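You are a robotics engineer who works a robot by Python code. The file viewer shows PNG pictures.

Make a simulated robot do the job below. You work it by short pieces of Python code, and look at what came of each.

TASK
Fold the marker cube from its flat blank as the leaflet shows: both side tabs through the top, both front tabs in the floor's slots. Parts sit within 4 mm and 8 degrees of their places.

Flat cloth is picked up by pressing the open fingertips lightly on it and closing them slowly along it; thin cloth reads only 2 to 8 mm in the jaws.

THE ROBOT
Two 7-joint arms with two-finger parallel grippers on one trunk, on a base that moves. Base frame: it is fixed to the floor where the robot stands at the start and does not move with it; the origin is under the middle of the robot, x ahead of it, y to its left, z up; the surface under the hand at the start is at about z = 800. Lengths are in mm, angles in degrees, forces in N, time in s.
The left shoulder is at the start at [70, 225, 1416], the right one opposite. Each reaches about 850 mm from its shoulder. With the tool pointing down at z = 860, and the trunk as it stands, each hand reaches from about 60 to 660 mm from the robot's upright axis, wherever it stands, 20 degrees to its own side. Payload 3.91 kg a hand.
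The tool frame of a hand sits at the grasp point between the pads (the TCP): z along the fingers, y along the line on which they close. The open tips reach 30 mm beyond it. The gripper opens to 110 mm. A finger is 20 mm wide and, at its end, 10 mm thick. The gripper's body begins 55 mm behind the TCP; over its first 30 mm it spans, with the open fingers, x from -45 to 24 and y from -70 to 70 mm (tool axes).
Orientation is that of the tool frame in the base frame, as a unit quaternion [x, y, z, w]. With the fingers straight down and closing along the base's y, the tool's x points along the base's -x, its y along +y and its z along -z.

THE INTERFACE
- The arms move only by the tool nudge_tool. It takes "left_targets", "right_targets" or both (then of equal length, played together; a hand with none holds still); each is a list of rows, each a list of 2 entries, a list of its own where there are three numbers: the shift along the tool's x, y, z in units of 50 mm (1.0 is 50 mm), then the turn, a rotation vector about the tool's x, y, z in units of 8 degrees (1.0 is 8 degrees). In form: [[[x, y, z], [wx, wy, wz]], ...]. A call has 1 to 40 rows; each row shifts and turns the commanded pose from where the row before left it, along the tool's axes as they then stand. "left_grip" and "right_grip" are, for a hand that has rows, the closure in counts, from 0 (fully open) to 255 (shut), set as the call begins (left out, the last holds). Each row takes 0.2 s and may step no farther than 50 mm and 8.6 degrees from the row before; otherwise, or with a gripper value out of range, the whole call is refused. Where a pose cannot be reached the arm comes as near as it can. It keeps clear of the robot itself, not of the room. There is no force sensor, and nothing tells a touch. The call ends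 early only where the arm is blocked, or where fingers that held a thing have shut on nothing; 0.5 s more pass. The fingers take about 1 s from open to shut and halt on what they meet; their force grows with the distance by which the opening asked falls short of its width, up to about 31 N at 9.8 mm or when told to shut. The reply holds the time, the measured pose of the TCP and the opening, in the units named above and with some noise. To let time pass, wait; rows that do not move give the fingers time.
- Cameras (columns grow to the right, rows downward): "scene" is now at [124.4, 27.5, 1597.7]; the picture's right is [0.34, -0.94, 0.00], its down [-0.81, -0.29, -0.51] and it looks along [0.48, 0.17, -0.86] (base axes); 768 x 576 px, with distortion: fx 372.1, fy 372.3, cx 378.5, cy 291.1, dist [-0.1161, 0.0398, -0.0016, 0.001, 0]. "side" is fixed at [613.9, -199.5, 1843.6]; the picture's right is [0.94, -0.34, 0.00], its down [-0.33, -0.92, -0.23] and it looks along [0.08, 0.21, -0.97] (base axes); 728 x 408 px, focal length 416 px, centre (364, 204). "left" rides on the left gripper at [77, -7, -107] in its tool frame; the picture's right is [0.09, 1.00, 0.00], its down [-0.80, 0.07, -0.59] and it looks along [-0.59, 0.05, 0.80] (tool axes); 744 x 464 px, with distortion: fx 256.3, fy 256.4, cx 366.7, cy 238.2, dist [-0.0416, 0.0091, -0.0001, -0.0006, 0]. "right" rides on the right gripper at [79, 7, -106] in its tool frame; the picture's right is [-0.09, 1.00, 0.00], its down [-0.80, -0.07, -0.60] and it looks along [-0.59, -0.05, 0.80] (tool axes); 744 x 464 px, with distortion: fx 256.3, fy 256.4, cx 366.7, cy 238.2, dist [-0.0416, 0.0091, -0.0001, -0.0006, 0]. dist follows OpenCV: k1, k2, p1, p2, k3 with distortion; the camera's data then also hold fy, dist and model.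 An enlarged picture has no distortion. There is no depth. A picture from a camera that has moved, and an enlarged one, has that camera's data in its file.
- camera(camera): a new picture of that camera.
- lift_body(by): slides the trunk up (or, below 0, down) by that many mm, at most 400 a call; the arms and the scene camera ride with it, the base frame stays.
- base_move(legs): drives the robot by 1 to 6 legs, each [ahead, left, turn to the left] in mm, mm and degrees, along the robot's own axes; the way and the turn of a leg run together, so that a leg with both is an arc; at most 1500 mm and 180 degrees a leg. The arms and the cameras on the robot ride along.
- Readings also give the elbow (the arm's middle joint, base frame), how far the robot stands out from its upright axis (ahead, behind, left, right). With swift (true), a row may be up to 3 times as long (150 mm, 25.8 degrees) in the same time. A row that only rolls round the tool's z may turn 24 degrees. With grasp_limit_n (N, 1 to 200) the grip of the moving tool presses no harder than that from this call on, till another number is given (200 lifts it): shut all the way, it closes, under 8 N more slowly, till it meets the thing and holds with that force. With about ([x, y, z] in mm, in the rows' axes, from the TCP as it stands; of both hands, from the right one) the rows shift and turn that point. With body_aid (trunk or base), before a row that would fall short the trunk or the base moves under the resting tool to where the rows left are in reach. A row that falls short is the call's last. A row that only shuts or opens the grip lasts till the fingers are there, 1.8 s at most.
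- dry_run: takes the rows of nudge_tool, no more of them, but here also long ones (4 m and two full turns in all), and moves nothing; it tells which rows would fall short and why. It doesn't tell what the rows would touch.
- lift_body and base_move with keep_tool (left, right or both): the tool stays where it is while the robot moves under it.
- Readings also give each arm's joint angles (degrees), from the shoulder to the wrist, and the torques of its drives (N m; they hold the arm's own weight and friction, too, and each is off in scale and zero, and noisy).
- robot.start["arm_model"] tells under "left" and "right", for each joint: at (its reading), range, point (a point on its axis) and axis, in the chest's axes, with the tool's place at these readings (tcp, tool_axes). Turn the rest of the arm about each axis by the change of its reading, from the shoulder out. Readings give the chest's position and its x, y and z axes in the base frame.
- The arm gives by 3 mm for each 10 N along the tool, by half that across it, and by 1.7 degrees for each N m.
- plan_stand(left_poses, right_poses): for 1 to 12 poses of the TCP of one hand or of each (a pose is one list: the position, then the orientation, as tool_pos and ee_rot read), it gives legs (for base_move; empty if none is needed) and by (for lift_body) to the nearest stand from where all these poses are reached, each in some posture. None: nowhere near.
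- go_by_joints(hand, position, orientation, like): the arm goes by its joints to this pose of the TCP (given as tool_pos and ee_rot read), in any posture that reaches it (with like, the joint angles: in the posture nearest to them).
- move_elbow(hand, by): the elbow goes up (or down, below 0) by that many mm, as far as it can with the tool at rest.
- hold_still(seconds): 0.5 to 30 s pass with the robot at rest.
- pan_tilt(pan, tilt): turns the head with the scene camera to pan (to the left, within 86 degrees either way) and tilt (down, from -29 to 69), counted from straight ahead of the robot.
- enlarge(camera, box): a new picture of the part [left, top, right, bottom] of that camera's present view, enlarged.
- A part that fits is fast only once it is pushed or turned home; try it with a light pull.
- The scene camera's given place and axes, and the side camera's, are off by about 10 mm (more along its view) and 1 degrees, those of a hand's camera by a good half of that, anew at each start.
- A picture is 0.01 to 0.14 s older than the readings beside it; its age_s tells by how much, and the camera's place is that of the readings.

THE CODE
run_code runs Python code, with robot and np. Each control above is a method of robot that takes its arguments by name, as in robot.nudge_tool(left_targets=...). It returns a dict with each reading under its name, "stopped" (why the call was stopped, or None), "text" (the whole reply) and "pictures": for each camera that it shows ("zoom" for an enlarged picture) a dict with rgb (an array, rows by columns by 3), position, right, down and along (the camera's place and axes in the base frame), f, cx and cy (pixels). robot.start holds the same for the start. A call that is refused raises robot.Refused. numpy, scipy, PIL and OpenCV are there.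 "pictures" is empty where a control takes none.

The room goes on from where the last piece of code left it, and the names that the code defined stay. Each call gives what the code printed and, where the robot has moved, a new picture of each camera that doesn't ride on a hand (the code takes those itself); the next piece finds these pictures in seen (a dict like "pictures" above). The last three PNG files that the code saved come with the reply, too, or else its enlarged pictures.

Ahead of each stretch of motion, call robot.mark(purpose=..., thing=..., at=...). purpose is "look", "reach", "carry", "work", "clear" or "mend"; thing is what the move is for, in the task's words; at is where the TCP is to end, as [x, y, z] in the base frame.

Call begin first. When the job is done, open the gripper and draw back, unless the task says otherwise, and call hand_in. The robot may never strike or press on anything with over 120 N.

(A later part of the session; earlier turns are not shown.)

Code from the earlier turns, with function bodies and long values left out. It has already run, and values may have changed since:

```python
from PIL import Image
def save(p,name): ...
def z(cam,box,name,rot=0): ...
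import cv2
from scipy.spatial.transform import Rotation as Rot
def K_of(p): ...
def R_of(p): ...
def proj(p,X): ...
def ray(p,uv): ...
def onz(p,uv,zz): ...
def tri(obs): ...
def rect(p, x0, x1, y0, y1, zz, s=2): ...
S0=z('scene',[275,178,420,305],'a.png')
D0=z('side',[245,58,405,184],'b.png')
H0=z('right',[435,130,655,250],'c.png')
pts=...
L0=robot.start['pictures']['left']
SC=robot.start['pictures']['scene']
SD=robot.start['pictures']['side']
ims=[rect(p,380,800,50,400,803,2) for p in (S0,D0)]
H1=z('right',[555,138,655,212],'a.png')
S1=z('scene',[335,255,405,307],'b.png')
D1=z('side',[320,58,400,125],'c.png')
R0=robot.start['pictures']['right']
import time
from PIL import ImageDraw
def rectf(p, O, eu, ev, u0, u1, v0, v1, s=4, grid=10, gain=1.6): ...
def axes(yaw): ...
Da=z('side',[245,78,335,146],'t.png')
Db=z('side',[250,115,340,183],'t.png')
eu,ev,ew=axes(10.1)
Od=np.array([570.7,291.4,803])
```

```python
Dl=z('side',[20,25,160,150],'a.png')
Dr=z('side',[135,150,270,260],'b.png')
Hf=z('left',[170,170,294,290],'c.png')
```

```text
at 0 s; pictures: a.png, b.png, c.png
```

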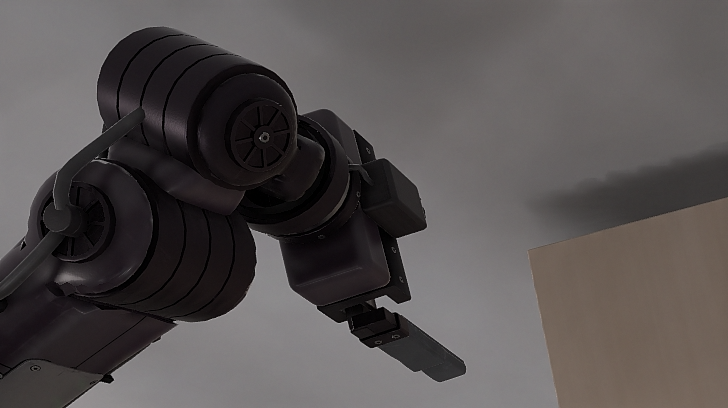

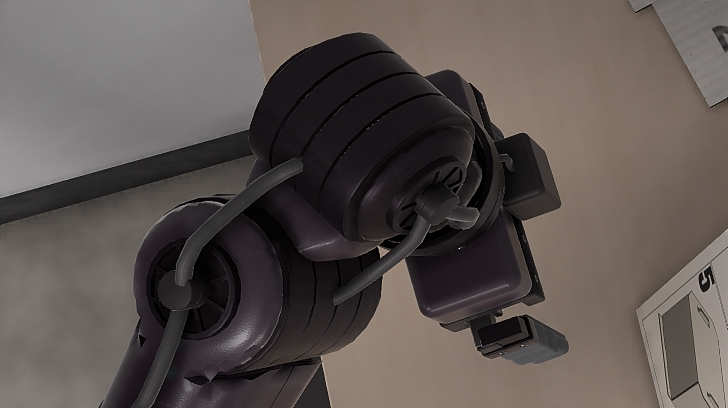

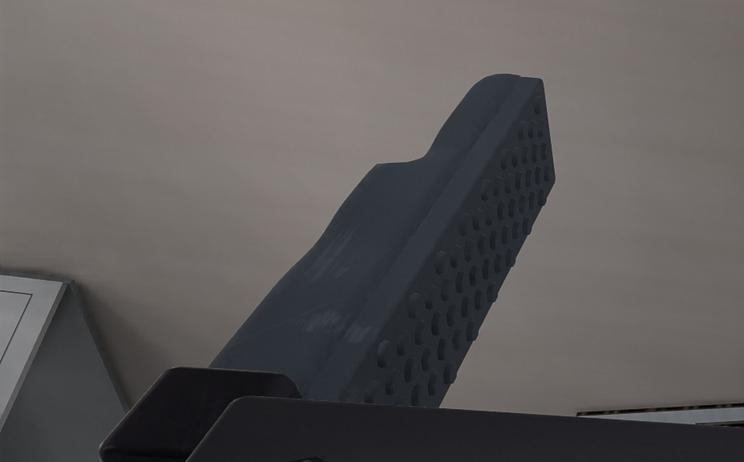

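```python
from scipy.optimize import least_squares
AM=robot.start['arm_model']
def rv(a,deg):
    a=np.asarray(a,float); a=a/np.linalg.norm(a); t=np.radians(deg)
    K=np.array([[0,-a[2],a[1]],[a[2],0,-a[0]],[-a[1],a[0],0]]); return np.eye(3)+np.sin(t)*K+(1-np.cos(t))*K@K
MOD={h:{k:np.array(v,float) for k,v in AM[h].items()} for h in AM}
CH0=np.array(robot.start['chest position']); CA0=np.array(robot.start['chest axes']).T
def fk(h,q,ch=CH0,ca=CA0):
    m=MOD[h]; R=ca.copy(); t=np.array(ch,float); P=[];A=[]
    for i in range(7):
        p=m['point'][i]; a=m['axis'][i]; P.append(R@p+t); A.append(R@a)
        Ri=rv(a,q[i]-m['at'][i]); t=t+R@(p-Ri@p); R=R@Ri
    return R@m['tcp']+t, R@m['tool_axes'].T, np.array(P), np.array(A)
def logR(R): return Rot.from_matrix(R).as_rotvec()
def ik(h,p,R,q0,ch=CH0,it=60,ca=CA0):
    m=MOD[h]; lo,hi=m['range'].T; q=np.array(q0,float)
    for k in range(it):
        pp,RR,P,A=fk(h,q,ch,ca)
        e=np.r_[(p-pp)/300,logR(R@RR.T)]
        J=np.vstack([np.cross(A,pp-P).T/300,A.T])
        Jp=J.T@np.linalg.inv(J@J.T+1e-3*np.eye(6))
        g=np.exp(-(q-lo)/12)-np.exp(-(hi-q)/12)
        n=np.linalg.svd(J)[2][-1]
        dq=np.degrees(Jp@e)+(n*(n@g)*10 if k<it-8 else 0)
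        s=np.abs(dq).max(); dq*=min(1,15/max(s,1e-9))
        q=np.clip(q+dq,lo,hi)
    pp,RR,P,A=fk(h,q,ch,ca)
    return q,np.linalg.norm(p-pp),np.degrees(np.linalg.norm(logR(R@RR.T))),np.minimum(q-lo,hi-q).min(),P
Q0={h:np.array(robot.start[h+'_joint angles']) for h in ('left','right')}
for h in Q0: print(fk(h,Q0[h])[:2])
def Rtool(xdir,lean=0):
    # fingers down, camera side toward xdir (horizontal); wrist leans toward xdir by lean degrees
    x=np.asarray(xdir,float); zz=np.array([0,0,-1.]); y=np.cross(zz,x)
    return rv(np.cross([0,0,1.],x),lean)@np.stack([x,y,zz],1)
def tcp_from(R,pt,local): return np.asarray(pt,float)-R@np.asarray(local,float)
def test(h,poses,dz=0,verbose=True):
    q=Q0[h]; out=[]
    for name,p,R in poses:
        q,ep,er,mg,P=ik(h,p,R,q,CH0+[0,0,dz]); out.append(mg if ep<1.5 and er<1 else -ep-er)
        if verbose: print(f'{name:10s}',np.round(q),f'err {ep:.1f} {er:.1f} margin {mg:.0f} elbow',np.round(P[3]),'j5',np.round(P[4]),'j6',np.round(P[5]))
    return out
def W(O,psi,u,v,w):
    a,b,c=axes(psi); return np.array([O[0],O[1],800.])+u*a+v*b+w*c
def side_pose(O,psi,sg,th,lean_out,cam_out,r=70):
    a,b,c=axes(psi); pt=W(O,psi,0,sg*(45+r*np.cos(np.radians(th))),r*np.sin(np.radians(th)))
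    R=Rtool(b*sg*cam_out,lean_out*cam_out); return tcp_from(R,pt,[0,0,30]),R
def strip_pose(O,psi,u,w,lean_front,cam_front):
    a,b,c=axes(psi); R=Rtool(-a*cam_front,lean_front*cam_front); return tcp_from(R,W(O,psi,u,0,w),[0,0,30]),R
for dz in (0,-100):
  print('dz',dz)
  O=(385,150)
  test('left',[('grip1',*side_pose((568,290),10,1,0,0,1)),('drag',*side_pose(O,0,1,0,0,1)),('30',*side_pose(O,0,1,30,-30,1)),('60',*side_pose(O,0,1,60,-60,1)),('re',*side_pose(O,0,1,45,35,1)),('115',*side_pose(O,0,1,115,-35,1))],dz)
  test('right',[('grip2',*side_pose(O,0,-1,0,55,-1)),('55',*side_pose(O,0,-1,55,0,-1)),('90',*side_pose(O,0,-1,90,-35,-1)),('110',*side_pose(O,0,-1,110,-55,-1))],dz)
  O=(345,0)
  test('right',[('g3',*strip_pose(O,90,120,0,-30,1)),('65',*strip_pose(O,90,77,68,35,1)),('top',*strip_pose(O,90,57,215,0,1)),('top90',*strip_pose(O,90,-85,92,10,1)),('front',*strip_pose(O,90,-50,50,50,1))],dz)
  test('left',[('B',*strip_pose(O,90,100,150,-45,1)),('B0',*strip_pose(O,90,30,55,-88,1)),('B1',*strip_pose(O,90,15,45,-63,1))],dz)
```

```text
(array([ 264.91,  352.4 , 1011.98]), array([[-1.,  0.,  0.],
       [ 0.,  1.,  0.],
       [-0.,  0., -1.]]))
(array([ 438.47,   38.  , 1043.76]), array([[-1.,  0., -0.],
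       [ 0.,  1., -0.],
       [ 0., -0., -1.]]))
dz 0
grip1      [ 33.  13.  15.  31.  -6. -66. -94.] err 0.0 0.0 margin 29 elbow [ 245.  296. 1182.] j5 [ 482.  386. 1050.] j6 [ 548.  403. 1020.]
drag       [ -9.   2.   7.  87. -15. -77. -82.] err 0.0 0.0 margin 25 elbow [  41.  238. 1117.] j5 [ 313.  275. 1037.] j6 [ 385.  265. 1020.]
30         [  5.  26. -45.  87.  10. -93. -58.] err 0.0 0.0 margin 22 elbow [ 109.  344. 1143.] j5 [ 322.  182. 1042.] j6 [ 385.  146. 1026.]
60         [  26.   16.  -75.   66.    5. -114.  -37.] err 0.0 0.0 margin 1 elbow [ 201.  290. 1153.] j5 [ 344.   93. 1003.] j6 [385.  39. 971.]
re         [  16.  -22.   64.   82.  -31. -102. -114.] err 0.0 0.0 margin 1 elbow [ 158.  128. 1145.] j5 [ 318.  337. 1035.] j6 [ 385.  371. 1030.]
115        [  15.   18.  -57.   83.    2. -105.  -42.] err 0.0 0.0 margin 10 elbow [ 155.  300. 1138.] j5 [ 336.   94. 1059.] j6 [ 385.   39. 1044.]
grip2      [ 24. -23.  62.  67.  55. -84.  -8.] err 231.4 19.6 margin 0 elbow [ 191. -125. 1160.] j5 [ 384. -282. 1019.] j6 [ 367. -334.  968.]
55         [  7. -12. -45.  73.  37. -84.  99.] err 0.0 0.0 margin 11 elbow [ 117. -152. 1128.] j5 [ 311.   53. 1085.] j6 [ 385.   65. 1077.]
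90         [ 34. -23. -62.  20.   1. -96. 151.] err 136.8 11.3 margin 0 elbow [ 226.  -92. 1197.] j5 [ 381.   79. 1029.] j6 [423. 127. 989.]
110        [  32.  -20.  -72.   20.   -0. -115.  155.] err 228.3 16.7 margin 0 elbow [ 221. -107. 1185.] j5 [366.  54. 999.] j6 [403. 101. 954.]
g3         [ 30. -23. -64.  14. -13. -85. -12.] err 152.1 12.2 margin 0 elbow [ 213.  -92. 1188.] j5 [354.  60. 992.] j6 [376. 110. 940.]
65         [  3.  10. -33.  85. -57. -43.  -1.] err 0.0 0.0 margin 27 elbow [ 103. -266. 1120.] j5 [ 344. -122. 1064.] j6 [ 345.  -49. 1048.]
top        [   4.   -5.  -44.  105.   -3. -112.  -42.] err 0.0 0.0 margin 3 elbow [ 103. -184. 1120.] j5 [ 298.    6. 1207.] j6 [ 345.   57. 1235.]
top90      [-19.  -6. -12. 108.  -4. -88. -77.] err 0.0 0.0 margin 17 elbow [  -9. -188. 1128.] j5 [ 272. -140. 1108.] j6 [ 345. -123. 1109.]
front      [   4.  -23.   37.   88.   50. -100. -172.] err 151.7 15.7 margin 0 elbow [ 103. -119. 1137.] j5 [ 336. -264. 1056.] j6 [ 342. -332. 1026.]
B          [  -8.  -23.   12.  105.   59. -115.   17.] err 7.5 1.8 margin 0 elbow [  51.  111. 1138.] j5 [ 326.  189. 1127.] j6 [ 345.  258. 1106.]
B0         [  31.   -6.   76.   13.   67. -104.  -34.] err 0.0 0.0 margin 11 elbow [ 229.  214. 1161.] j5 [385. 230. 923.] j6 [345. 250. 863.]
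B1         [  18.  -23.   49.   60.   81. -105.  -31.] err 74.9 6.7 margin 0 elbow [ 168.  121. 1151.] j5 [382. 225. 992.] j6 [343. 274. 951.]
dz -100
grip1      [ 25.  10.  19.  61.  -6. -87. -95.] err 0.0 0.0 margin 28 elbow [ 211.  281. 1057.] j5 [ 476.  383. 1024.] j6 [ 548.  403. 1020.]
drag       [-12.  -2.   8. 105.  -2. -93. -96.] err 0.0 0.0 margin 21 elbow [  28.  218. 1018.] j5 [ 311.  258. 1015.] j6 [ 385.  265. 1020.]
30         [   3.   30.  -37.  105.    3. -107.  -58.] err 0.0 0.0 margin 8 elbow [  98.  362. 1050.] j5 [ 324.  190. 1025.] j6 [ 385.  146. 1026.]
60         [  26.   24.  -70.   89.   -0. -115.  -39.] err 45.4 13.7 margin 0 elbow [ 200.  331. 1067.] j5 [348.  99. 990.] j6 [385.  35. 974.]
re         [   6.  -18.   35.  101.   26. -115. -147.] err 5.5 1.6 margin 0 elbow [ 114.  142. 1030.] j5 [ 348.  306. 1034.] j6 [ 385.  371. 1030.]
115        [  16.   22.  -54.  100.    4. -115.  -48.] err 15.4 4.6 margin 0 elbow [ 159.  320. 1045.] j5 [ 336.   96. 1039.] j6 [ 385.   39. 1044.]
grip2      [  11.  -23.   25.   76.   84. -104.  -17.] err 136.5 13.0 margin 0 elbow [ 143. -116. 1045.] j5 [ 408. -187.  968.] j6 [ 390. -251.  935.]
55         [  14.   -4.  -54.   89.   40. -103.  105.] err 0.0 0.0 margin 12 elbow [ 151. -186. 1029.] j5 [ 315.   46. 1060.] j6 [ 385.   65. 1077.]
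90         [  33.  -23.  -67.   50.   12. -115.  139.] err 17.4 1.1 margin 0 elbow [ 221.  -91. 1094.] j5 [ 347.  160. 1043.] j6 [ 392.  220. 1040.]
110        [  37.  -23.  -75.   24.   12. -115.  140.] err 180.8 8.3 margin 0 elbow [ 237.  -91. 1106.] j5 [385. 101. 954.] j6 [435. 150. 926.]
g3         [  25.  -23.  -64.   46.   -3. -106.  -24.] err 22.0 1.9 margin 0 elbow [ 191.  -92. 1076.] j5 [321. 150. 994.] j6 [351. 216. 977.]
65         [ -23.  -23.  -15.  108.   19.  -89. -106.] err 63.8 9.2 margin 0 elbow [ -19. -103. 1056.] j5 [ 263.  -63. 1039.] j6 [ 336.  -76. 1028.]
top        [  14.   -8.  -48.  113.    7. -115.  -48.] err 44.9 13.6 margin 0 elbow [ 152. -167. 1033.] j5 [ 301.   17. 1193.] j6 [ 344.   56. 1240.]
top90      [ -14.    2.  -23.  121.   21. -105.  -88.] err 0.0 0.0 margin 10 elbow [  16. -227. 1020.] j5 [ 273. -123. 1089.] j6 [ 345. -123. 1109.]
front      [  -7.  -23.    8.  101.   70. -115. -171.] err 24.3 4.2 margin 0 elbow [  54. -111. 1038.] j5 [ 334. -162. 1018.] j6 [ 345. -232.  992.]
B          [ -10.  -23.    9.  123.   39. -115.   43.] err 41.7 11.8 margin 0 elbow [  41.  110. 1039.] j5 [ 303.  200. 1109.] j6 [ 345.  262. 1110.]
B0         [  13.  -23.   55.   84.   38. -115.    8.] err 177.5 34.9 margin 0 elbow [ 142.  122. 1043.] j5 [331. 313. 945.] j6 [335. 379. 909.]
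B1         [  -3.  -23.   18.   92.   71. -115.    0.] err 86.7 15.8 margin 0 elbow [  76.  113. 1037.] j5 [345. 192. 982.] j6 [345. 261. 954.]
at 0 s; pictures: none, as the robot has not moved
```

```python
rng=np.random.default_rng(0)
def best_ik(h,p,R,dz=0,n=10):
    lo,hi=MOD[h]['range'].T; res=[]
    for k in range(n):
        q0=np.array([rng.uniform(-30,50),rng.uniform(-10,70),rng.uniform(-70,70),rng.uniform(40,110),rng.uniform(-60,60),rng.uniform(-100,30),rng.uniform(-140,140)])
        q,ep,er,mg,P=ik(h,p,R,q0,CH0+[0,0,dz],it=45)
        res.append((mg if ep<1.5 and er<1 else -ep-er,q,P))
    return max(res,key=lambda t:t[0])
def test2(h,poses,dz=0):
    for name,p,R in poses:
        mg,q,P=best_ik(h,p,R,dz); print(h,f'{name:8s}',np.round(q),f'margin {mg:.0f} elbow',np.round(P[3]),'j5',np.round(P[4]),'j6',np.round(P[5]))
t=time.time()
O=(345,0)
test2('left',[('g3',*strip_pose(O,-90,120,0,-20,1)),('65',*strip_pose(O,-90,77,68,45,1)),('top',*strip_pose(O,-90,57,215,0,1)),('top90',*strip_pose(O,-90,-85,92,10,1)),('front',*strip_pose(O,-90,-50,50,50,1))])
test2('right',[('B',*strip_pose(O,-90,150,150,-45,-1)),('B0',*strip_pose(O,-90,30,55,-88,-1)),('B1',*strip_pose(O,-90,15,45,-63,-1))])
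O=(385,150)
test2('left',[('re',*side_pose(O,0,1,45,35,1)),('re-',*side_pose(O,0,1,45,35,-1)),('115',*side_pose(O,0,1,115,-35,1)),('115-',*side_pose(O,0,1,115,-35,-1))])
test2('right',[('grip2',*side_pose(O,0,-1,0,55,1)),('grip2-',*side_pose(O,0,-1,0,55,-1))])
print(time.time()-t)
```

```text
left g3       [ 25. -23. -61.  31.  -7. -82. -20.] margin -37 elbow [ 190.   91. 1175.] j5 [ 325. -112. 1026.] j6 [ 353. -172.  990.]
left 65       [ 40.  31. -92.  88. -26.  -4.  33.] margin 54 elbow [ 242.  361. 1211.] j5 [ 347.  134. 1074.] j6 [ 345.   79. 1024.]
left top      [  95.   -1. -115.  100.  -65.    0.  100.] margin 19 elbow [ 369.  201. 1431.] j5 [ 344.  -57. 1310.] j6 [ 345.  -57. 1235.]
left top90    [ 43.  40. -80. 102. -65. -32.  48.] margin 19 elbow [ 238.  400. 1240.] j5 [ 375.  160. 1167.] j6 [ 345.  123. 1109.]
left front    [ 26.  45. -73.  85. -33.  12.  15.] margin 51 elbow [ 172.  425. 1216.] j5 [ 341.  265. 1050.] j6 [345. 218. 991.]
right B        [ 44.  70. -86. 107. -34.  15.  27.] margin 37 elbow [ 156. -500. 1328.] j5 [ 336. -344. 1169.] j6 [ 345. -306. 1106.]
right B0       [  28.   27. -101.   46.   26.   68.   47.] margin 44 elbow [ 197. -345. 1171.] j5 [ 294. -276.  911.] j6 [ 345. -250.  863.]
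right B1       [ 27.  39. -80.  75. -24.  29.  15.] margin 60 elbow [ 185. -400. 1200.] j5 [ 336. -254. 1006.] j6 [ 345. -211.  945.]
left re       [ 40.  60. -83.  80. -41.  18.  13.] margin 43 elbow [ 179.  473. 1288.] j5 [ 380.  393. 1101.] j6 [ 385.  371. 1030.]
left re-      [  65.   58. -122.   83.  -20.   24. -152.] margin 20 elbow [ 223.  469. 1332.] j5 [ 371.  388. 1101.] j6 [ 385.  371. 1030.]
left 115      [  14.   17.  -53.   83.   -8. -105.  -35.] margin 10 elbow [ 151.  297. 1136.] j5 [ 343.   99. 1062.] j6 [ 385.   39. 1044.]
left 115-     [  16.   18.  -59.   83.    8. -105.  134.] margin 10 elbow [ 158.  302. 1139.] j5 [ 333.   91. 1057.] j6 [ 385.   39. 1044.]
right grip2    [ 38.  25. -96.  61. -16.  25.  27.] margin 48 elbow [ 242. -334. 1195.] j5 [ 371. -185.  988.] j6 [ 385. -145.  926.]
right grip2-   [  49.   22. -122.   62.    6.   26. -132.] margin 25 elbow [ 278. -321. 1222.] j5 [ 361. -188.  983.] j6 [ 385. -145.  926.]
3.1836349964141846
at 0 s; pictures: none, as the robot has not moved
```

```python
from scipy.spatial.transform import Slerp
LAST=robot.start
def meas(h,r=None):
    r=r or LAST; return np.array(r[h+'_tool_pos'],float),Rot.from_quat(r[h+'_ee_rot']).as_matrix()
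CMD={h:meas(h) for h in ('left','right')}
def interp(a,b,step=35,ang=7.5,n=None):
    (p0,R0_),(p1,R1_)=a,b; w=logR(R0_.T@R1_)
    n=n or max(1,int(np.ceil(max(np.linalg.norm(p1-p0)/step,np.degrees(np.linalg.norm(w))/ang))))
    return [(p0+(p1-p0)*k/n,R0_@Rot.from_rotvec(w*k/n).as_matrix()) for k in range(1,n+1)]
def chain(a,wps,step=35,ang=7.5):
    out=[]
    for b in wps: out+=interp(a,b,step,ang); a=b
    return out
def rows_of(a,poses):
    rows=[]
    for b in poses:
        rows.append([(a[1].T@(b[0]-a[0])/50).tolist(),(np.degrees(logR(a[1].T@b[1]))/8).tolist()]); a=b
    return rows
def dry(h,poses):
    r=robot.dry_run(**{h+'_targets':rows_of(CMD[h],poses)}); print(r['text']); return r
O=(385,150)
def up(P,dz): return (P[0]+[0,0,dz],P[1])
g=side_pose((568,290),10,1,0,0,1)
r=dry('left',[up(g,80),g,side_pose(O,0,1,0,0,1),side_pose(O,0,1,30,-30,1),side_pose(O,0,1,55,-55,1),side_pose(O,0,1,45,35,1),side_pose(O,0,1,80,0,1),side_pose(O,0,1,115,-35,1)])
print(r.keys())
g=side_pose(O,0,-1,0,55,1)
r=dry('right',[up(g,80),g]+[side_pose((385,150-th),0,-1,th,55-th,1) for th in (20,40,60,80,100,115)])
```

```text
left hand would fall short: row 6, 8 (row 6: the arm would meet the robot's body; short by 16.0 mm and 28.0 degrees; another posture of the arm reaches the last pose; with body_aid the robot looks for a place from which the rows are in reach)
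dict_keys(['stopped', 'text', 'left hand would fall short', 'pictures'])
right hand would fall short: row 7, 8 (row 7: joint 5 at its end (1 is at the shoulder); short by 15.0 mm and 21.0 degrees; no clear posture reaches the last pose from here; it does with the base 0.0 mm ahead and 450.0 to the left; it does with the tool turned by [21.0, -11.0, 18.0] degrees about the base axes; with body_aid the robot looks for a place from which the rows are in reach)
at 0 s; pictures: scene, side
```

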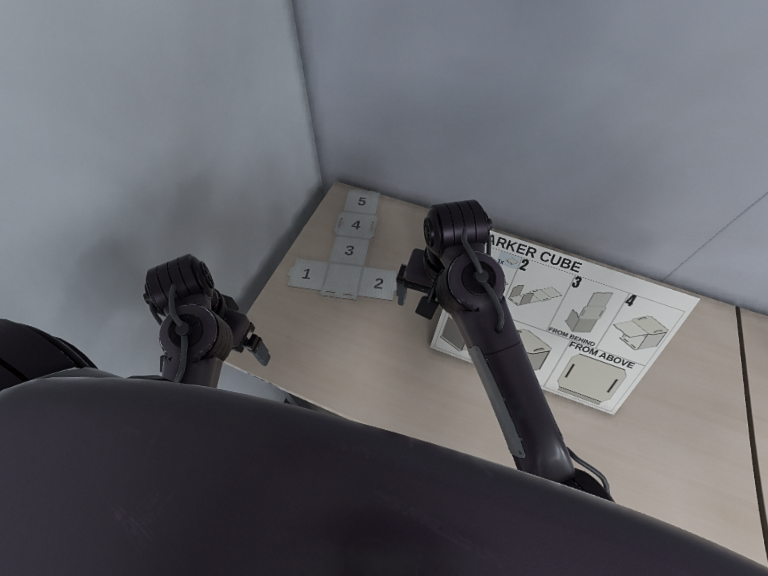

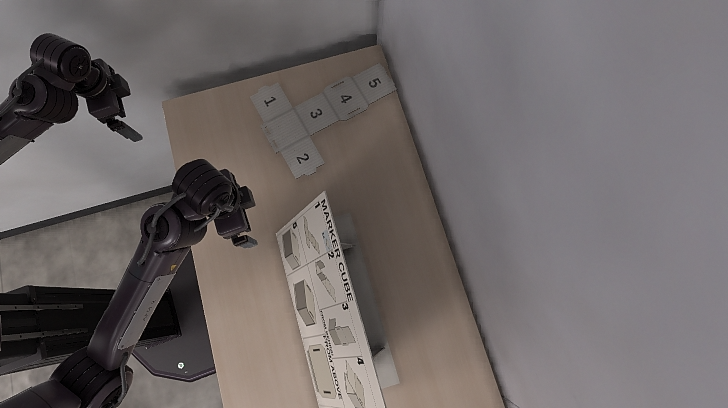

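```python
T=3.0; SCALE=1.0
def rectp(a0,a1,b0,b1): return [(a0,b0),(a1,b0),(a1,b1),(a0,b1)]
# panel outlines, (a = distance from hinge, b = along hinge), counter-clockwise; holes clockwise
side_o=[(0,-43),(88.2,-43),(88.2,-17),(97.2,-12),(97.2,12),(88.2,17),(88.2,43),(0,43)]
PAN={0:[rectp(-56,45,-45,45),rectp(-47.4,-42.6,10,34)[::-1],rectp(-47.4,-42.6,-34,-10)[::-1]],
 1:[side_o],2:[side_o],3:[rectp(0,90,-46.5,46.5)],
 4:[[(0,-46.5),(12,-56),(78,-56),(90,-46.5),(90,46.5),(78,56),(12,56),(0,46.5)],rectp(26.5,63.5,42.6,47.4)[::-1],rectp(26.5,63.5,-47.4,-42.6)[::-1]],
 5:[[(0,-46.5),(88.2,-46.5),(88.2,-33),(91.2,-31),(91.2,-13),(88.2,-11),(88.2,11),(91.2,13),(91.2,31),(88.2,33),(88.2,46.5),(0,46.5)]]}
KEYS=['x','y','z','psi','rx','ry','a1','a2','a3','a4','a5','s']
def frames(S):
    s=S['s']; R=rv([0,0,1],S['psi'])@rv([1,0,0],S['rx'])@rv([0,1,0],S['ry']); o=np.array([S['x'],S['y'],S['z']])
    F={0:(o,R)}
    F[1]=(o+R@[0,45*s,0],R@rv([0,0,1],90)@rv([0,1,0],-S['a1']))
    F[2]=(o+R@[0,-45*s,0],R@rv([0,0,1],-90)@rv([0,1,0],-S['a2']))
    F[3]=(o+R@[45*s,0,0],R@rv([0,1,0],-S['a3']))
    for k in (4,5):
        o_,R_=F[k-1]; F[k]=(o_+R_@[90*s,0,0],R_@rv([0,1,0],-S['a%d'%k]))
    return F
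def PT(S,k,a,b,c=0,F=None):
    o,R=(F or frames(S))[k]; return o+R@np.array([a*S['s'],b*S['s'],c])
def hand_boxes(w):
    B=[((-24,24),(-72,72),(-115,-55)),((-47,-20),(-20,20),(-105,-60)),((-40,40),(-40,40),(-150,-115)),((-55,55),(-55,55),(-240,-150))]
    for sg in (1,-1):
        B.append(((-10.5,10.5),tuple(sorted((sg*(w/2-1),sg*(w/2+10.5)))),(5,30.5)))
        B.append(((-11,11),tuple(sorted((sg*(w/2-1),sg*(w/2+17)))),(-55,7)))
    return B
def occl_hand(c,X,hp,m=1.0):
    p,R,w=hp; a=R.T@(c-p); D=(X-p)@R-a; hit=np.zeros(len(X),bool)
    for bx in hand_boxes(w):
        lo=np.array([b[0] for b in bx])-m; hi=np.array([b[1] for b in bx])+m
        t1=(lo-a)/(D+1e-12);t2=(hi-a)/(D+1e-12); tn=np.minimum(t1,t2).max(1); tf=np.maximum(t1,t2).min(1)
        hit|=(tn<tf)&(tf>0)&(tn<1)
    return hit
def samples(S,p,panels,hands=(),ds=2.0):
    F=frames(S); c=p['position']; out=[]
    for k in panels:
        o,R=F[k]; cl=R.T@(c-o); fs=np.sign(cl[2])
        for j,poly in enumerate(PAN[k]):
            for i in range(len(poly)):
                A=np.array(poly[i],float);B=np.array(poly[(i+1)%len(poly)],float)
                if j==0 and k>0 and A[0]==0 and B[0]==0: continue
                if j==0 and k in(3,4) and A[0]==90 and B[0]==90: continue
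                L=np.linalg.norm(B-A); d=(B-A)/L; n=np.array([d[1],-d[0]])
                for t in np.arange(1.5,L-1.4,ds):
                    q=A+d*t
                    if k==0 and j==0 and q[0]>-44.5: continue
                    out.append([k,q[0],q[1],fs*T/2,d[0],d[1],float(n@(cl[:2]-q)>0)])
    out=np.array(out); X=spos(S,out); ok=np.ones(len(out),bool)
    for k in range(6):
        o,R=F[k]; a=R.T@(c-o); D=(X-o)@R-a
        for f in(-T/2,T/2):
            t=(f-a[2])/(D[:,2]+1e-12); q=(a+D*t[:,None])[:,:2]/S['s']; cnt=np.array(PAN[k][0],np.float32)
            for i in np.where((t>0)&(t<0.998)&(out[:,0]!=k)&ok)[0]:
                if cv2.pointPolygonTest(cnt,(float(q[i,0]),float(q[i,1])),True)>-1: ok[i]=False
    for hp in hands: ok&=~occl_hand(c,X,hp)
    ok&=((X-c)@p['along'])>20
    uv=proj(p,X); H_,W_=p['rgb'].shape[:2]; ok&=(uv[:,0]>6)&(uv[:,0]<W_-6)&(uv[:,1]>6)&(uv[:,1]<H_-6)
    return out[ok]
def spos(S,sm,da=0,dn=0):
    F=frames(S); X=np.zeros((len(sm),3))
    for k in range(6):
        m=sm[:,0]==k
        if m.any():
            q=sm[m]; L=np.stack([(q[:,1]+da*q[:,4]+dn*q[:,5])*S['s'],(q[:,2]+da*q[:,5]-dn*q[:,4])*S['s'],q[:,3]],1); X[m]=F[k][0]+L@F[k][1].T
    return X
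def find_edges(S,p,sm,rad,thr=1.5):
    im=cv2.GaussianBlur(np.asarray(p['rgb']).astype(np.float32),(0,0),0.8)
    uv=proj(p,spos(S,sm)); d=proj(p,spos(S,sm,da=.5))-uv; d/=np.linalg.norm(d,axis=1,keepdims=True)+1e-9
    n=np.stack([d[:,1],-d[:,0]],1); n*=np.sign(((proj(p,spos(S,sm,dn=.5))-uv)*n).sum(1))[:,None]
    ts=np.arange(-rad,rad+.01,.25); prof=0
    for e in(-2,-1,0,1,2):
        q=(uv[:,None]+d[:,None]*e+n[:,None]*ts[None,:,None]-0.5).astype(np.float32)
        prof=prof+cv2.remap(im,q[...,0],q[...,1],cv2.INTER_LINEAR,borderMode=cv2.BORDER_REPLICATE)/5
    g=(prof[:,4:]-prof[:,:-4]); tt=ts[2:-2]
    lum=g.mean(2); chroma=g[...,0]-g[...,2]
    sc=np.where(sm[:,6:7]>0,-lum,np.abs(lum)*.7+np.maximum(chroma,0))
    sc=sc*(1-0.4*(tt/rad)**2)
    i=sc.argmax(1); v=sc.max(1); ok=(v>thr)&(i>0)&(i<len(tt)-1)
    return sm[ok],(uv+n*tt[i][:,None])[ok],n[ok]
def fit(S,pics,free,panels=range(6),rads=(12,6,3),verbose=True):
    S=dict(S)
    for rad in rads:
        obs=[]
        for p in pics:
            sm=samples(S,p,panels,p.get('hands',()))
            if len(sm): obs.append((p,*find_edges(S,p,sm,rad)))
        def res(x):
            S2=dict(S);S2.update(zip(free,x))
            return np.concatenate([((proj(p,spos(S2,sm))-uv)*n).sum(1) for p,sm,uv,n in obs if len(sm)])
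        r=least_squares(res,[S[k] for k in free],loss='cauchy',f_scale=max(.5,rad/5),diff_step=None)
        S.update(zip(free,map(float,r.x)))
    if verbose: print({k:round(v,3 if k=='s' else 2) for k,v in S.items()},'n',len(r.fun),'med',np.round(np.median(np.abs(r.fun)),2))
    return S,obs
def overlay(S,p,name=None,gain=1.5,panels=range(6),crop=None,sc=1):
    im=np.clip(np.asarray(p['rgb'])*gain,0,255).astype(np.uint8); off=np.zeros(2)
    if crop: im=im[crop[1]:crop[3],crop[0]:crop[2]]; off=np.array(crop[:2])
    im=cv2.resize(im,None,fx=sc,fy=sc,interpolation=cv2.INTER_CUBIC) if sc!=1 else im.copy()
    sm=samples(S,p,panels,p.get('hands',()))
    if len(sm):
        for u in (proj(p,spos(S,sm))-off)*sc-.5: cv2.circle(im,(int(round(u[0]*16)),int(round(u[1]*16))),14,(255,0,0),-1,cv2.LINE_AA,4)
    if name: Image.fromarray(im).save(name)
    return im
def hands_now(r=None):
    r=r or LAST; return [(*meas(h,r),r[h+'_width']) for h in ('left','right')]
for p in (S0,D0,H0,H1,S1,D1,Da,Db): p['hands']=hands_now()
St=dict(x=570.7,y=291.8,z=801.5,psi=10.1,rx=0,ry=0,a1=0,a2=0,a3=0,a4=0,a5=0,s=1.01)
Sd,obD=fit(St,[D0,D1,Da,Db],['x','y','psi','s'])
Ss,obS=fit({**St,'x':572,'y':285.5,'s':1.0},[S0,S1],['x','y','psi','s','rx','ry'])
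Sh,obH=fit({**St,'x':561.5,'y':291.5,'s':1.0,'psi':9.3},[H0,H1],['x','y','psi','s','rx','ry'])
fit(Sh,[H0,H1],['x','y','psi','s','rx','ry','a1','a2']); fit(Ss,[S0,S1],['x','y','psi','s','rx','ry','a1','a2','a3','a4','a5'])
overlay(Sd,D0,'a.png');overlay(Ss,S0,'b.png');overlay(Sh,H0,'c.png');
```

```text
{'x': 570.7, 'y': 291.62, 'z': 801.5, 'psi': 10.11, 'rx': 0, 'ry': 0, 'a1': 0, 'a2': 0, 'a3': 0, 'a4': 0, 'a5': 0, 's': 1.01} n 1792 med 0.0
{'x': 572.03, 'y': 285.59, 'z': 801.5, 'psi': 10.62, 'rx': -0.39, 'ry': 0.02, 'a1': 0, 'a2': 0, 'a3': 0, 'a4': 0, 'a5': 0, 's': 1.001} n 848 med 0.01
{'x': 561.76, 'y': 292.13, 'z': 801.5, 'psi': 9.58, 'rx': 0.33, 'ry': -0.19, 'a1': 0, 'a2': 0, 'a3': 0, 'a4': 0, 'a5': 0, 's': 0.992} n 482 med 0.21
{'x': 561.78, 'y': 292.14, 'z': 801.5, 'psi': 9.57, 'rx': 0.24, 'ry': -0.19, 'a1': 0.12, 'a2': -0.08, 'a3': 0, 'a4': 0, 'a5': 0, 's': 0.993} n 482 med 0.05
{'x': 572.07, 'y': 285.59, 'z': 801.5, 'psi': 10.62, 'rx': -0.32, 'ry': -0.12, 'a1': -0.09, 'a2': 0.11, 'a3': -0.23, 'a4': 0.11, 'a5': -0.02, 's': 1.001} n 848 med 0.01
at 0 s; pictures: a.png, b.png, c.png
```

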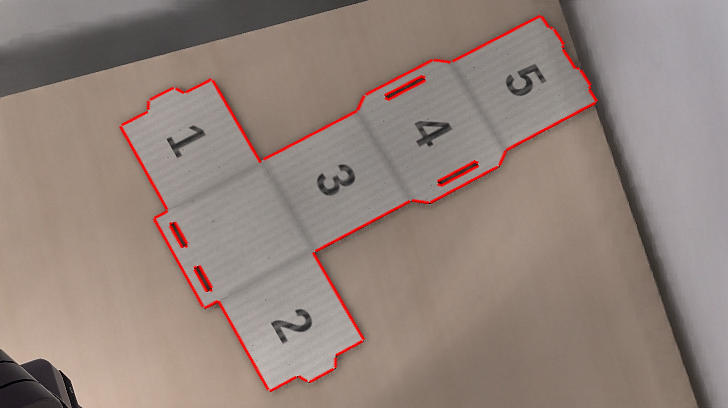

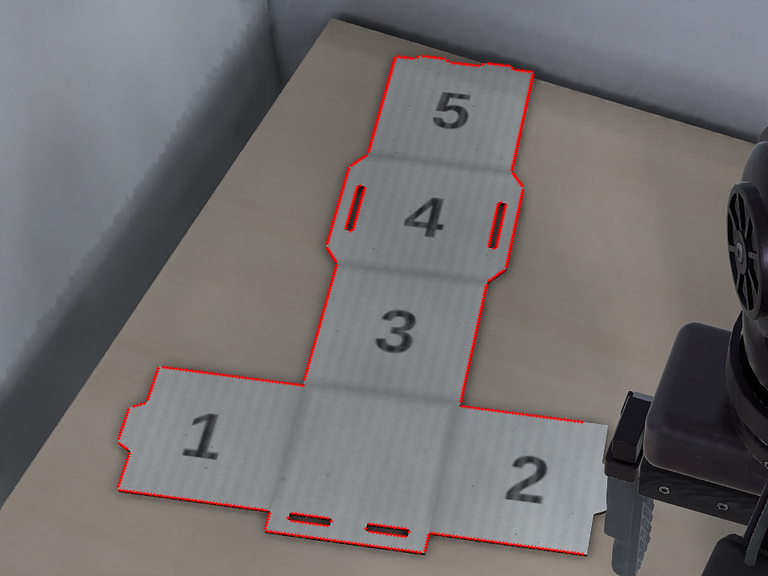

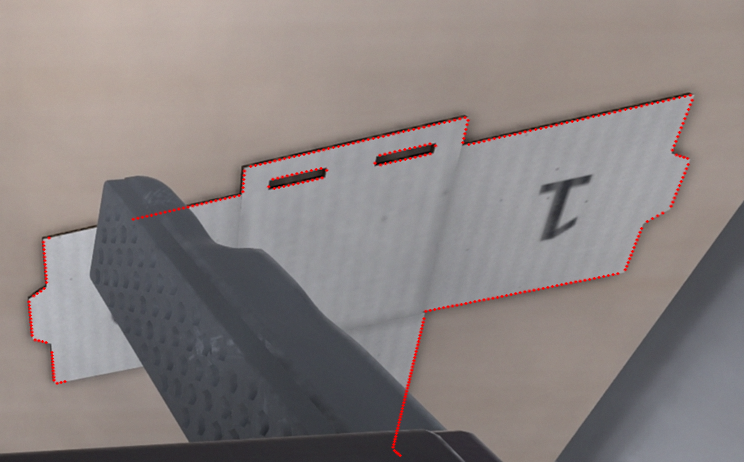

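```python
def find_edges(S,p,sm,rad,thr=1.5):
    if '_b' not in p: p['_b']=cv2.GaussianBlur(np.asarray(p['rgb']).astype(np.float32),(0,0),0.8)
    im=p['_b']
    uv=proj(p,spos(S,sm)); d=proj(p,spos(S,sm,da=.5))-uv; d/=np.linalg.norm(d,axis=1,keepdims=True)+1e-9
    n=np.stack([d[:,1],-d[:,0]],1); n*=np.sign(((proj(p,spos(S,sm,dn=.5))-uv)*n).sum(1))[:,None]
    ts=np.arange(-rad-.5,rad+.51,.25); prof=0
    for e in(-2,-1,0,1,2):
        q=(uv[:,None]+d[:,None]*e+n[:,None]*ts[None,:,None]-0.5).astype(np.float32)
        prof=prof+cv2.remap(im,q[...,0],q[...,1],cv2.INTER_CUBIC,borderMode=cv2.BORDER_REPLICATE)/5
    g=(prof[:,4:]-prof[:,:-4]); tt=ts[2:-2]
    lum=g.mean(2); chroma=g[...,0]-g[...,2]
    sc=np.where(sm[:,6:7]>0,-lum,np.abs(lum)*.7+np.maximum(chroma,0))
    pk=np.zeros_like(sc); m=(sc[:,1:-1]>=sc[:,:-2])&(sc[:,1:-1]>sc[:,2:]); pk[:,1:-1]=np.where(m,sc[:,1:-1],0)
    pk=pk*(1-0.4*(tt/rad)**2); i=np.clip(pk.argmax(1),1,len(tt)-2); ok=pk.max(1)>thr; j=np.arange(len(i))
    a,b,c=sc[j,i-1],sc[j,i],sc[j,i+1]; t=tt[i]+.25*np.clip(.5*(a-c)/(a-2*b+c-1e-9),-1,1)
    return sm[ok],(uv+n*t[:,None])[ok],n[ok]
FL1=z('left',[180,180,310,280],'t.png');FL2=z('left',[425,195,555,300],'t.png')
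FR1=z('right',[180,178,310,278],'t.png');FR2=z('right',[445,162,575,262],'t.png')
def br(p,g=2.2): return np.clip(np.asarray(p['rgb'])*g,0,255).astype(np.uint8)
Image.fromarray(np.hstack([br(FL1),br(FL2)])).save('a.png');Image.fromarray(np.hstack([br(FR1),br(FR2)])).save('b.png')
BL=z('left',[140,250,590,360],'t.png');BR=z('right',[130,240,630,340],'t.png')
Image.fromarray(np.hstack([br(BL),br(BR)])).save('c.png')
for p in (FL1,FL2,BL,FR1,FR2,BR): print(p['position'],p['along'])
```

```text
[ 189.1  348.3 1118.5] [ 0.59  0.05 -0.81]
[ 189.1  348.3 1118.5] [ 0.59  0.05 -0.81]
[ 189.1  348.3 1118.5] [ 0.59  0.05 -0.81]
[ 362.9   49.1 1148.5] [ 0.59 -0.05 -0.8 ]
[ 362.9   49.1 1148.5] [ 0.59 -0.05 -0.8 ]
[ 362.9   49.1 1148.5] [ 0.59 -0.05 -0.8 ]
at 0 s; pictures: b.png, t.png, c.png
```

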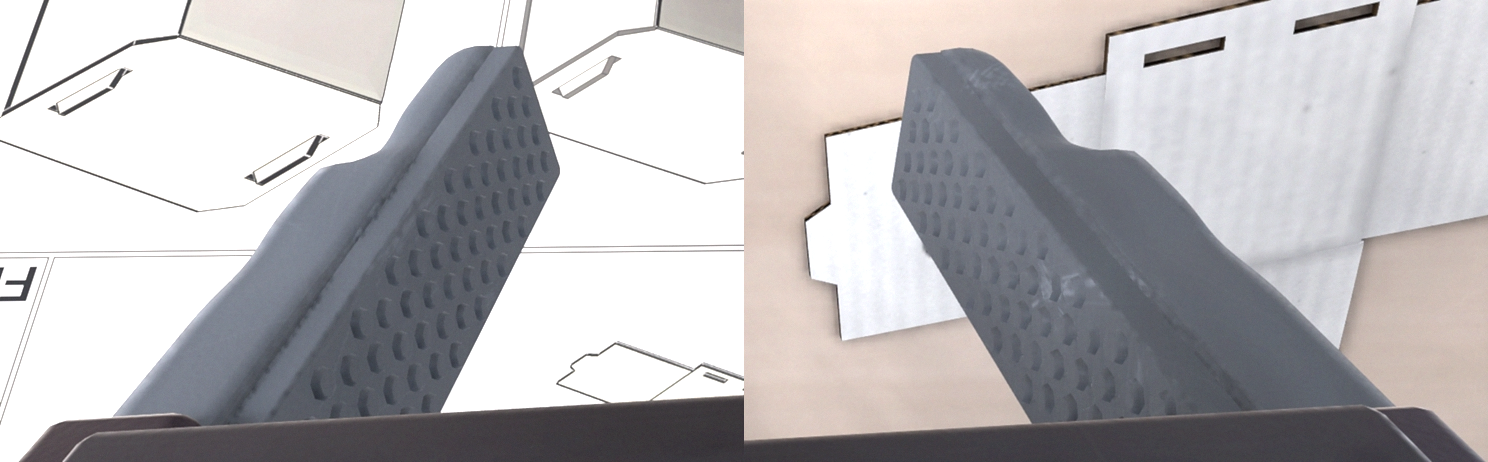

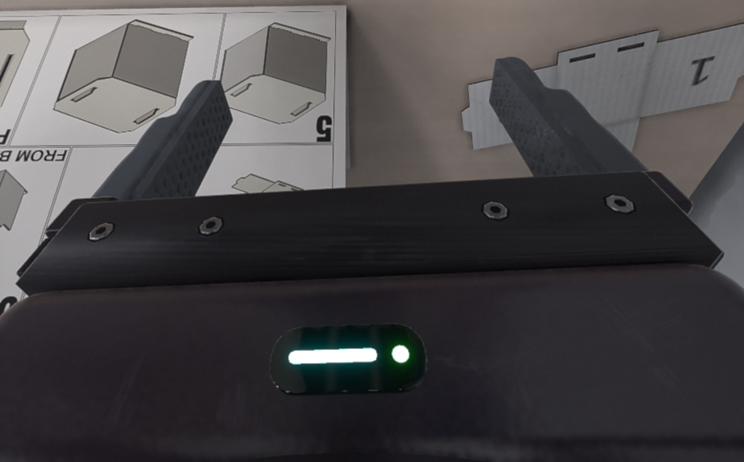

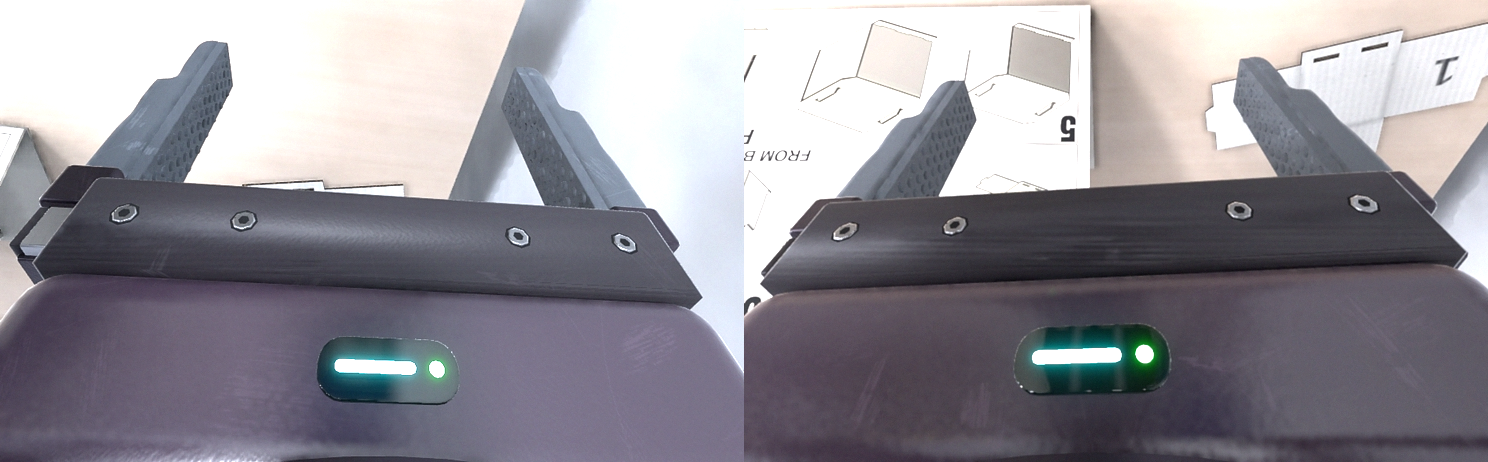

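View /workdir/runs/start0/a.png

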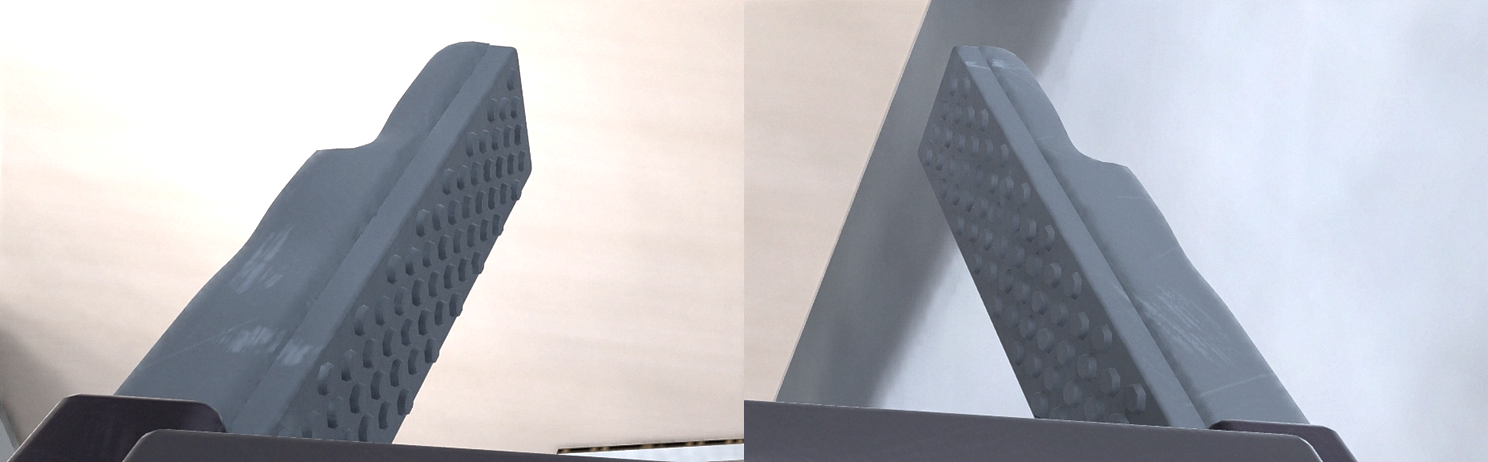

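```python
MOUNT0={}
for h in ('left','right'):
    p=robot.start['pictures'][h]; tp,tR=meas(h,robot.start); MOUNT0[h]=(tR.T@(p['position']-tp),R_of(p)@tR)
    print(h,MOUNT0[h])
def campose(p,pos,Rc):
    q={k:v for k,v in p.items()}; q['position']=pos; q['right'],q['down'],q['along']=Rc; return q
def mount(h,x): return MOUNT0[h][0]+x[:3], MOUNT0[h][1]@Rot.from_rotvec(np.radians(x[3:6])).as_matrix().T
FE={'left':dict(pts=[(FL1,(517,46),(10,-55,30)),(FL1,(532,172),(-10,-55,30)),(FL2,(211,45),(10,55,30)),(FL2,(173,155),(-10,55,30))],
  lines=[(FL1,(391,442),(-10,-55)),(FL1,(288,436),(10,-55)),(FL2,(290,418),(-10,55)),(FL2,(432,426),(10,55))],scr=(BL,[(123.5,213.5),(243.5,220),(518.5,237),(625,243)])),
 'right':dict(pts=[(FR1,(521,45),(10,-55,30)),(FR1,(560,170),(-10,-55,30)),(FR2,(169,53),(10,55,30)),(FR2,(147,187),(-10,55,30))],
  lines=[(FR1,(440,412),(-10,-55)),(FR1,(268,421),(10,-55)),(FR2,(287,422),(-10,55)),(FR2,(461,412),(10,55))],scr=(BR,[(101,231.5),(210.5,225.5),(495.5,210.5),(620,203.5)]))}
def fres(h,x,sp):
    m=mount(h,x); r=[]
    for p,uv,X in FE[h]['pts']: r+=list((proj(campose(p,*m),X)[0]-uv)/2)
    for p,uv,X in FE[h]['lines']:
        a,b=proj(campose(p,*m),[(*X,30),(*X,-30)]); d=(b-a)/np.linalg.norm(b-a); r.append(((uv-a)@[d[1],-d[0]])/3)
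    p,uvs=FE[h]['scr']; r+=list(((proj(campose(p,*m),[(sp[0],y,sp[1]) for y in (-sp[2],-sp[3],sp[3],sp[2])])-uvs)/.7).ravel())
    return r+list(x[:3]/5)+list(x[3:]/.5)
r=least_squares(lambda x:fres('left',x[:6],x[12:])+fres('right',x[6:12],x[12:]),np.r_[np.zeros(12),20,-60,45,25])
print(r.x,'\n',r.fun); print(np.sqrt(np.diag(np.linalg.inv(r.jac.T@r.jac))))
HE={'left':r.x[:6],'right':r.x[6:12]}; SCR=r.x[12:]
def fixcam(p,h):
    # recover the tool pose from the given camera pose, then apply the calibrated mount
    Rc=R_of(p); U,_,V=np.linalg.svd(Rc); Rc=U@V
    tR=Rc.T@MOUNT0[h][1]; tp=p['position']-tR@MOUNT0[h][0]; m=mount(h,HE[h])
    q=campose(p,tp+tR@m[0],m[1]@tR.T); q['tool']=(tp,tR); q['cam']=h; return q
fit(Sh,[H0,H1],['x','y','psi','s','rx','ry'])
Sh2,_=fit({**Sh,'x':566,'y':289,'s':1},[fixcam(H0,'right')],['x','y','z','psi','rx','ry'],rads=(25,12,6,3))
fit(Sd,[D0,D1,Da,Db],['x','y','psi','s','rx','ry']);fit(Ss,[S0,S1],['x','y','psi','s','rx','ry']);
```

```text
left (array([  79.4 ,   -6.52, -108.09]), array([[ 0.09,  1.  , -0.  ],
       [-0.8 ,  0.07, -0.59],
       [-0.59,  0.05,  0.81]]))
right (array([  79.11,    9.6 , -105.14]), array([[-0.09,  1.  ,  0.  ],
       [-0.8 , -0.07, -0.6 ],
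       [-0.59, -0.05,  0.8 ]]))
[  3.74  -2.03  -1.9   -0.41  -0.53  -0.7   -8.84  -4.49  -1.91   0.51  -0.21   0.1   20.08 -59.86  48.18  26.48] 
 [ 0.43 -0.44  1.    0.77  0.3  -0.64 -0.25  0.5  -2.72  3.79  0.63  0.68  0.07  0.2   0.17  0.88  0.42 -0.56 -0.18 -0.33  0.75 -0.41 -0.38 -0.81
 -1.06 -1.39 -1.05 -1.65  1.13  1.92  0.07 -2.27  0.05  1.87 -0.9   1.22  0.64  1.68  0.47  0.12  0.11  0.22 -0.07 -0.44  0.62 -0.13 -1.77 -0.9
 -0.38  1.02 -0.41  0.19]
[0.37 0.41 0.43 0.11 0.19 0.13 0.36 0.27 0.38 0.09 0.18 0.1  1.08 0.96 0.91 0.51]
{'x': 561.76, 'y': 292.12, 'z': 801.5, 'psi': 9.58, 'rx': 0.33, 'ry': -0.19, 'a1': 0, 'a2': 0, 'a3': 0, 'a4': 0, 'a5': 0, 's': 0.993} n 483 med 0.13
{'x': 573.78, 'y': 286.06, 'z': 799.3, 'psi': 9.5, 'rx': -0.18, 'ry': -0.31, 'a1': 0, 'a2': 0, 'a3': 0, 'a4': 0, 'a5': 0, 's': 1} n 314 med 0.11
{'x': 570.71, 'y': 291.56, 'z': 801.5, 'psi': 10.09, 'rx': 0.15, 'ry': -0.08, 'a1': 0, 'a2': 0, 'a3': 0, 'a4': 0, 'a5': 0, 's': 1.01} n 1791 med 0.1
{'x': 572.03, 'y': 285.58, 'z': 801.5, 'psi': 10.62, 'rx': -0.4, 'ry': 0.01, 'a1': 0, 'a2': 0, 'a3': 0, 'a4': 0, 'a5': 0, 's': 1.001} n 848 med 0.08
at 0 s; pictures: none, as the robot has not moved
```

```python
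r=robot.camera(camera='left'); print(r.keys(), r['text'], r['pictures']['left']['position'])
GIVEN={'left':np.array([77,-7,-107.]),'right':np.array([79,7,-106.])}
for h in GIVEN:
    p=robot.start['pictures'][h]; print(h,p['position']-meas(h)[1]@GIVEN[h],meas(h)[0],fk(h,Q0[h])[0])
print('stand base',onz(SD,(349.5,213.5),803),onz(SD,(399,382),803))
R0f=fixcam(R0,'right'); L0f=fixcam(L0,'left')
print('leaflet low-left',tri([(SD,(276,234)),(R0f,(363,136)),(SC,(430,347))]), onz(R0f,(366,250),803))
for uv in [(408,132),(436,2),(428,2),(403,130)]: print('left wall base',onz(L0f,uv,0),onz(L0f,uv,80))
from scipy.interpolate import PchipInterpolator
ctrl=np.array([[572,287,10],[500,272,-5],[420,280,-25],[355,320,-48],[335,345,-65],[335,330,-80],[345,270,-92]],float)
sp=PchipInterpolator(np.arange(len(ctrl)),ctrl); DR=sp(np.linspace(0,len(ctrl)-1,25))[1:]
im=np.full((900,1100,3),255,np.uint8)
def px(X): X=np.atleast_2d(X); return np.stack([600-X[:,1],950-X[:,0]],1).astype(np.int32)
cv2.polylines(im,[px(np.array([[229,-230],[278,478],[892,446],[850,-400]]))],True,(0,0,0))
LEAF=np.array([[462,32],[655,22],[632,-400],[438,-392]],np.float32)
cv2.polylines(im,[px(LEAF)],True,(255,0,0)); cv2.polylines(im,[px(np.array([[30,540],[925,498]]))],False,(255,0,0))
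for c in DR:
    S={**St,'x':c[0],'y':c[1],'psi':c[2],'s':1}; dmin=1e9
    for k in range(6):
        P=np.array([PT(S,k,*q) for q in PAN[k][0]]); cv2.polylines(im,[px(P)],True,(150,150,150))
        dmin=min(dmin,min(-cv2.pointPolygonTest(LEAF,(float(q[0]),float(q[1])),True) for q in P),-cv2.pointPolygonTest(P[:,:2].astype(np.float32),(462.,32.),True))
    p,R=side_pose(c[:2],c[2],1,0,0,-1); cv2.circle(im,tuple(px(p)[0].tolist()),85,(0,0,255)); print(round(dmin),end=' ')
Image.fromarray(im).save('a.png')
g=side_pose((572,287),10,1,0,0,-1); O=(345,270)
dry('left',[up(g,50),g]+[side_pose(c[:2],c[2],1,0,0,-1) for c in DR[3::4]]+[side_pose(O,-92,1,30,-30,-1),side_pose(O,-92,1,60,-60,-1),side_pose(O,-92,1,45,20,-1),side_pose(O,-92,1,115,-50,-1),up(side_pose(O,-92,1,115,-50,-1),80),up(side_pose(O,-92,-1,0,60,1),120),side_pose(O,-92,-1,0,60,1),side_pose(O,-92,-1,40,20,1),side_pose(O,-92,-1,80,-20,1),side_pose(O,-92,-1,100,-40,1),side_pose(O,-92,-1,110,-50,1),side_pose(O,-92,-1,120,-60,1)]);
```

```text
dict_keys(['stopped', 'text', 'taken', 'pictures']) taken [ 189.1  348.3 1118.5]
left [ 266.1   355.09 1011.49] [ 268.5  354.6 1010.4] [ 264.91  352.4  1011.98]
right [ 441.69   42.1  1042.34] [ 441.8   39.5 1043.2] [ 438.47   38.   1043.76]
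stand base [652.67  17.3  803.  ] [ 628.09 -400.95  803.  ]
leaflet low-left (array([461.87,  27.42, 814.85]), [0.5671995331422115, 1.9091259142601193, 1.8520220471909705]) [656.03  14.52 803.  ]
left wall base [451.46 552.74   0.  ] [432.46 538.    80.  ]
left wall base [ 31.93 566.77   0.  ] [ 42.89 551.03  80.  ]
left wall base [ 34.83 540.45   0.  ] [ 45.58 526.59  80.  ]
left wall base [445.65 530.36   0.  ] [427.07 517.21  80.  ]
111 105 101 99 99 103 108 88 64 49 37 28 21 17 19 21 21 16 13 27 42 56 67 72 left hand would fall short: row 1, 2, 3, 4, 5, 9, 20 (row 1: the arm would meet the robot's body; short by 300.0 mm and 95.0 degrees; no clear posture reaches the last pose from here; it does with the base 100.0 mm ahead and 0.0 to the left; it does with the tool turned by [5.0, -11.0, -9.0] degrees about the base axes; with body_aid the robot looks for a place from which the rows are in reach)
at 0 s; pictures: scene, side, a.png
```

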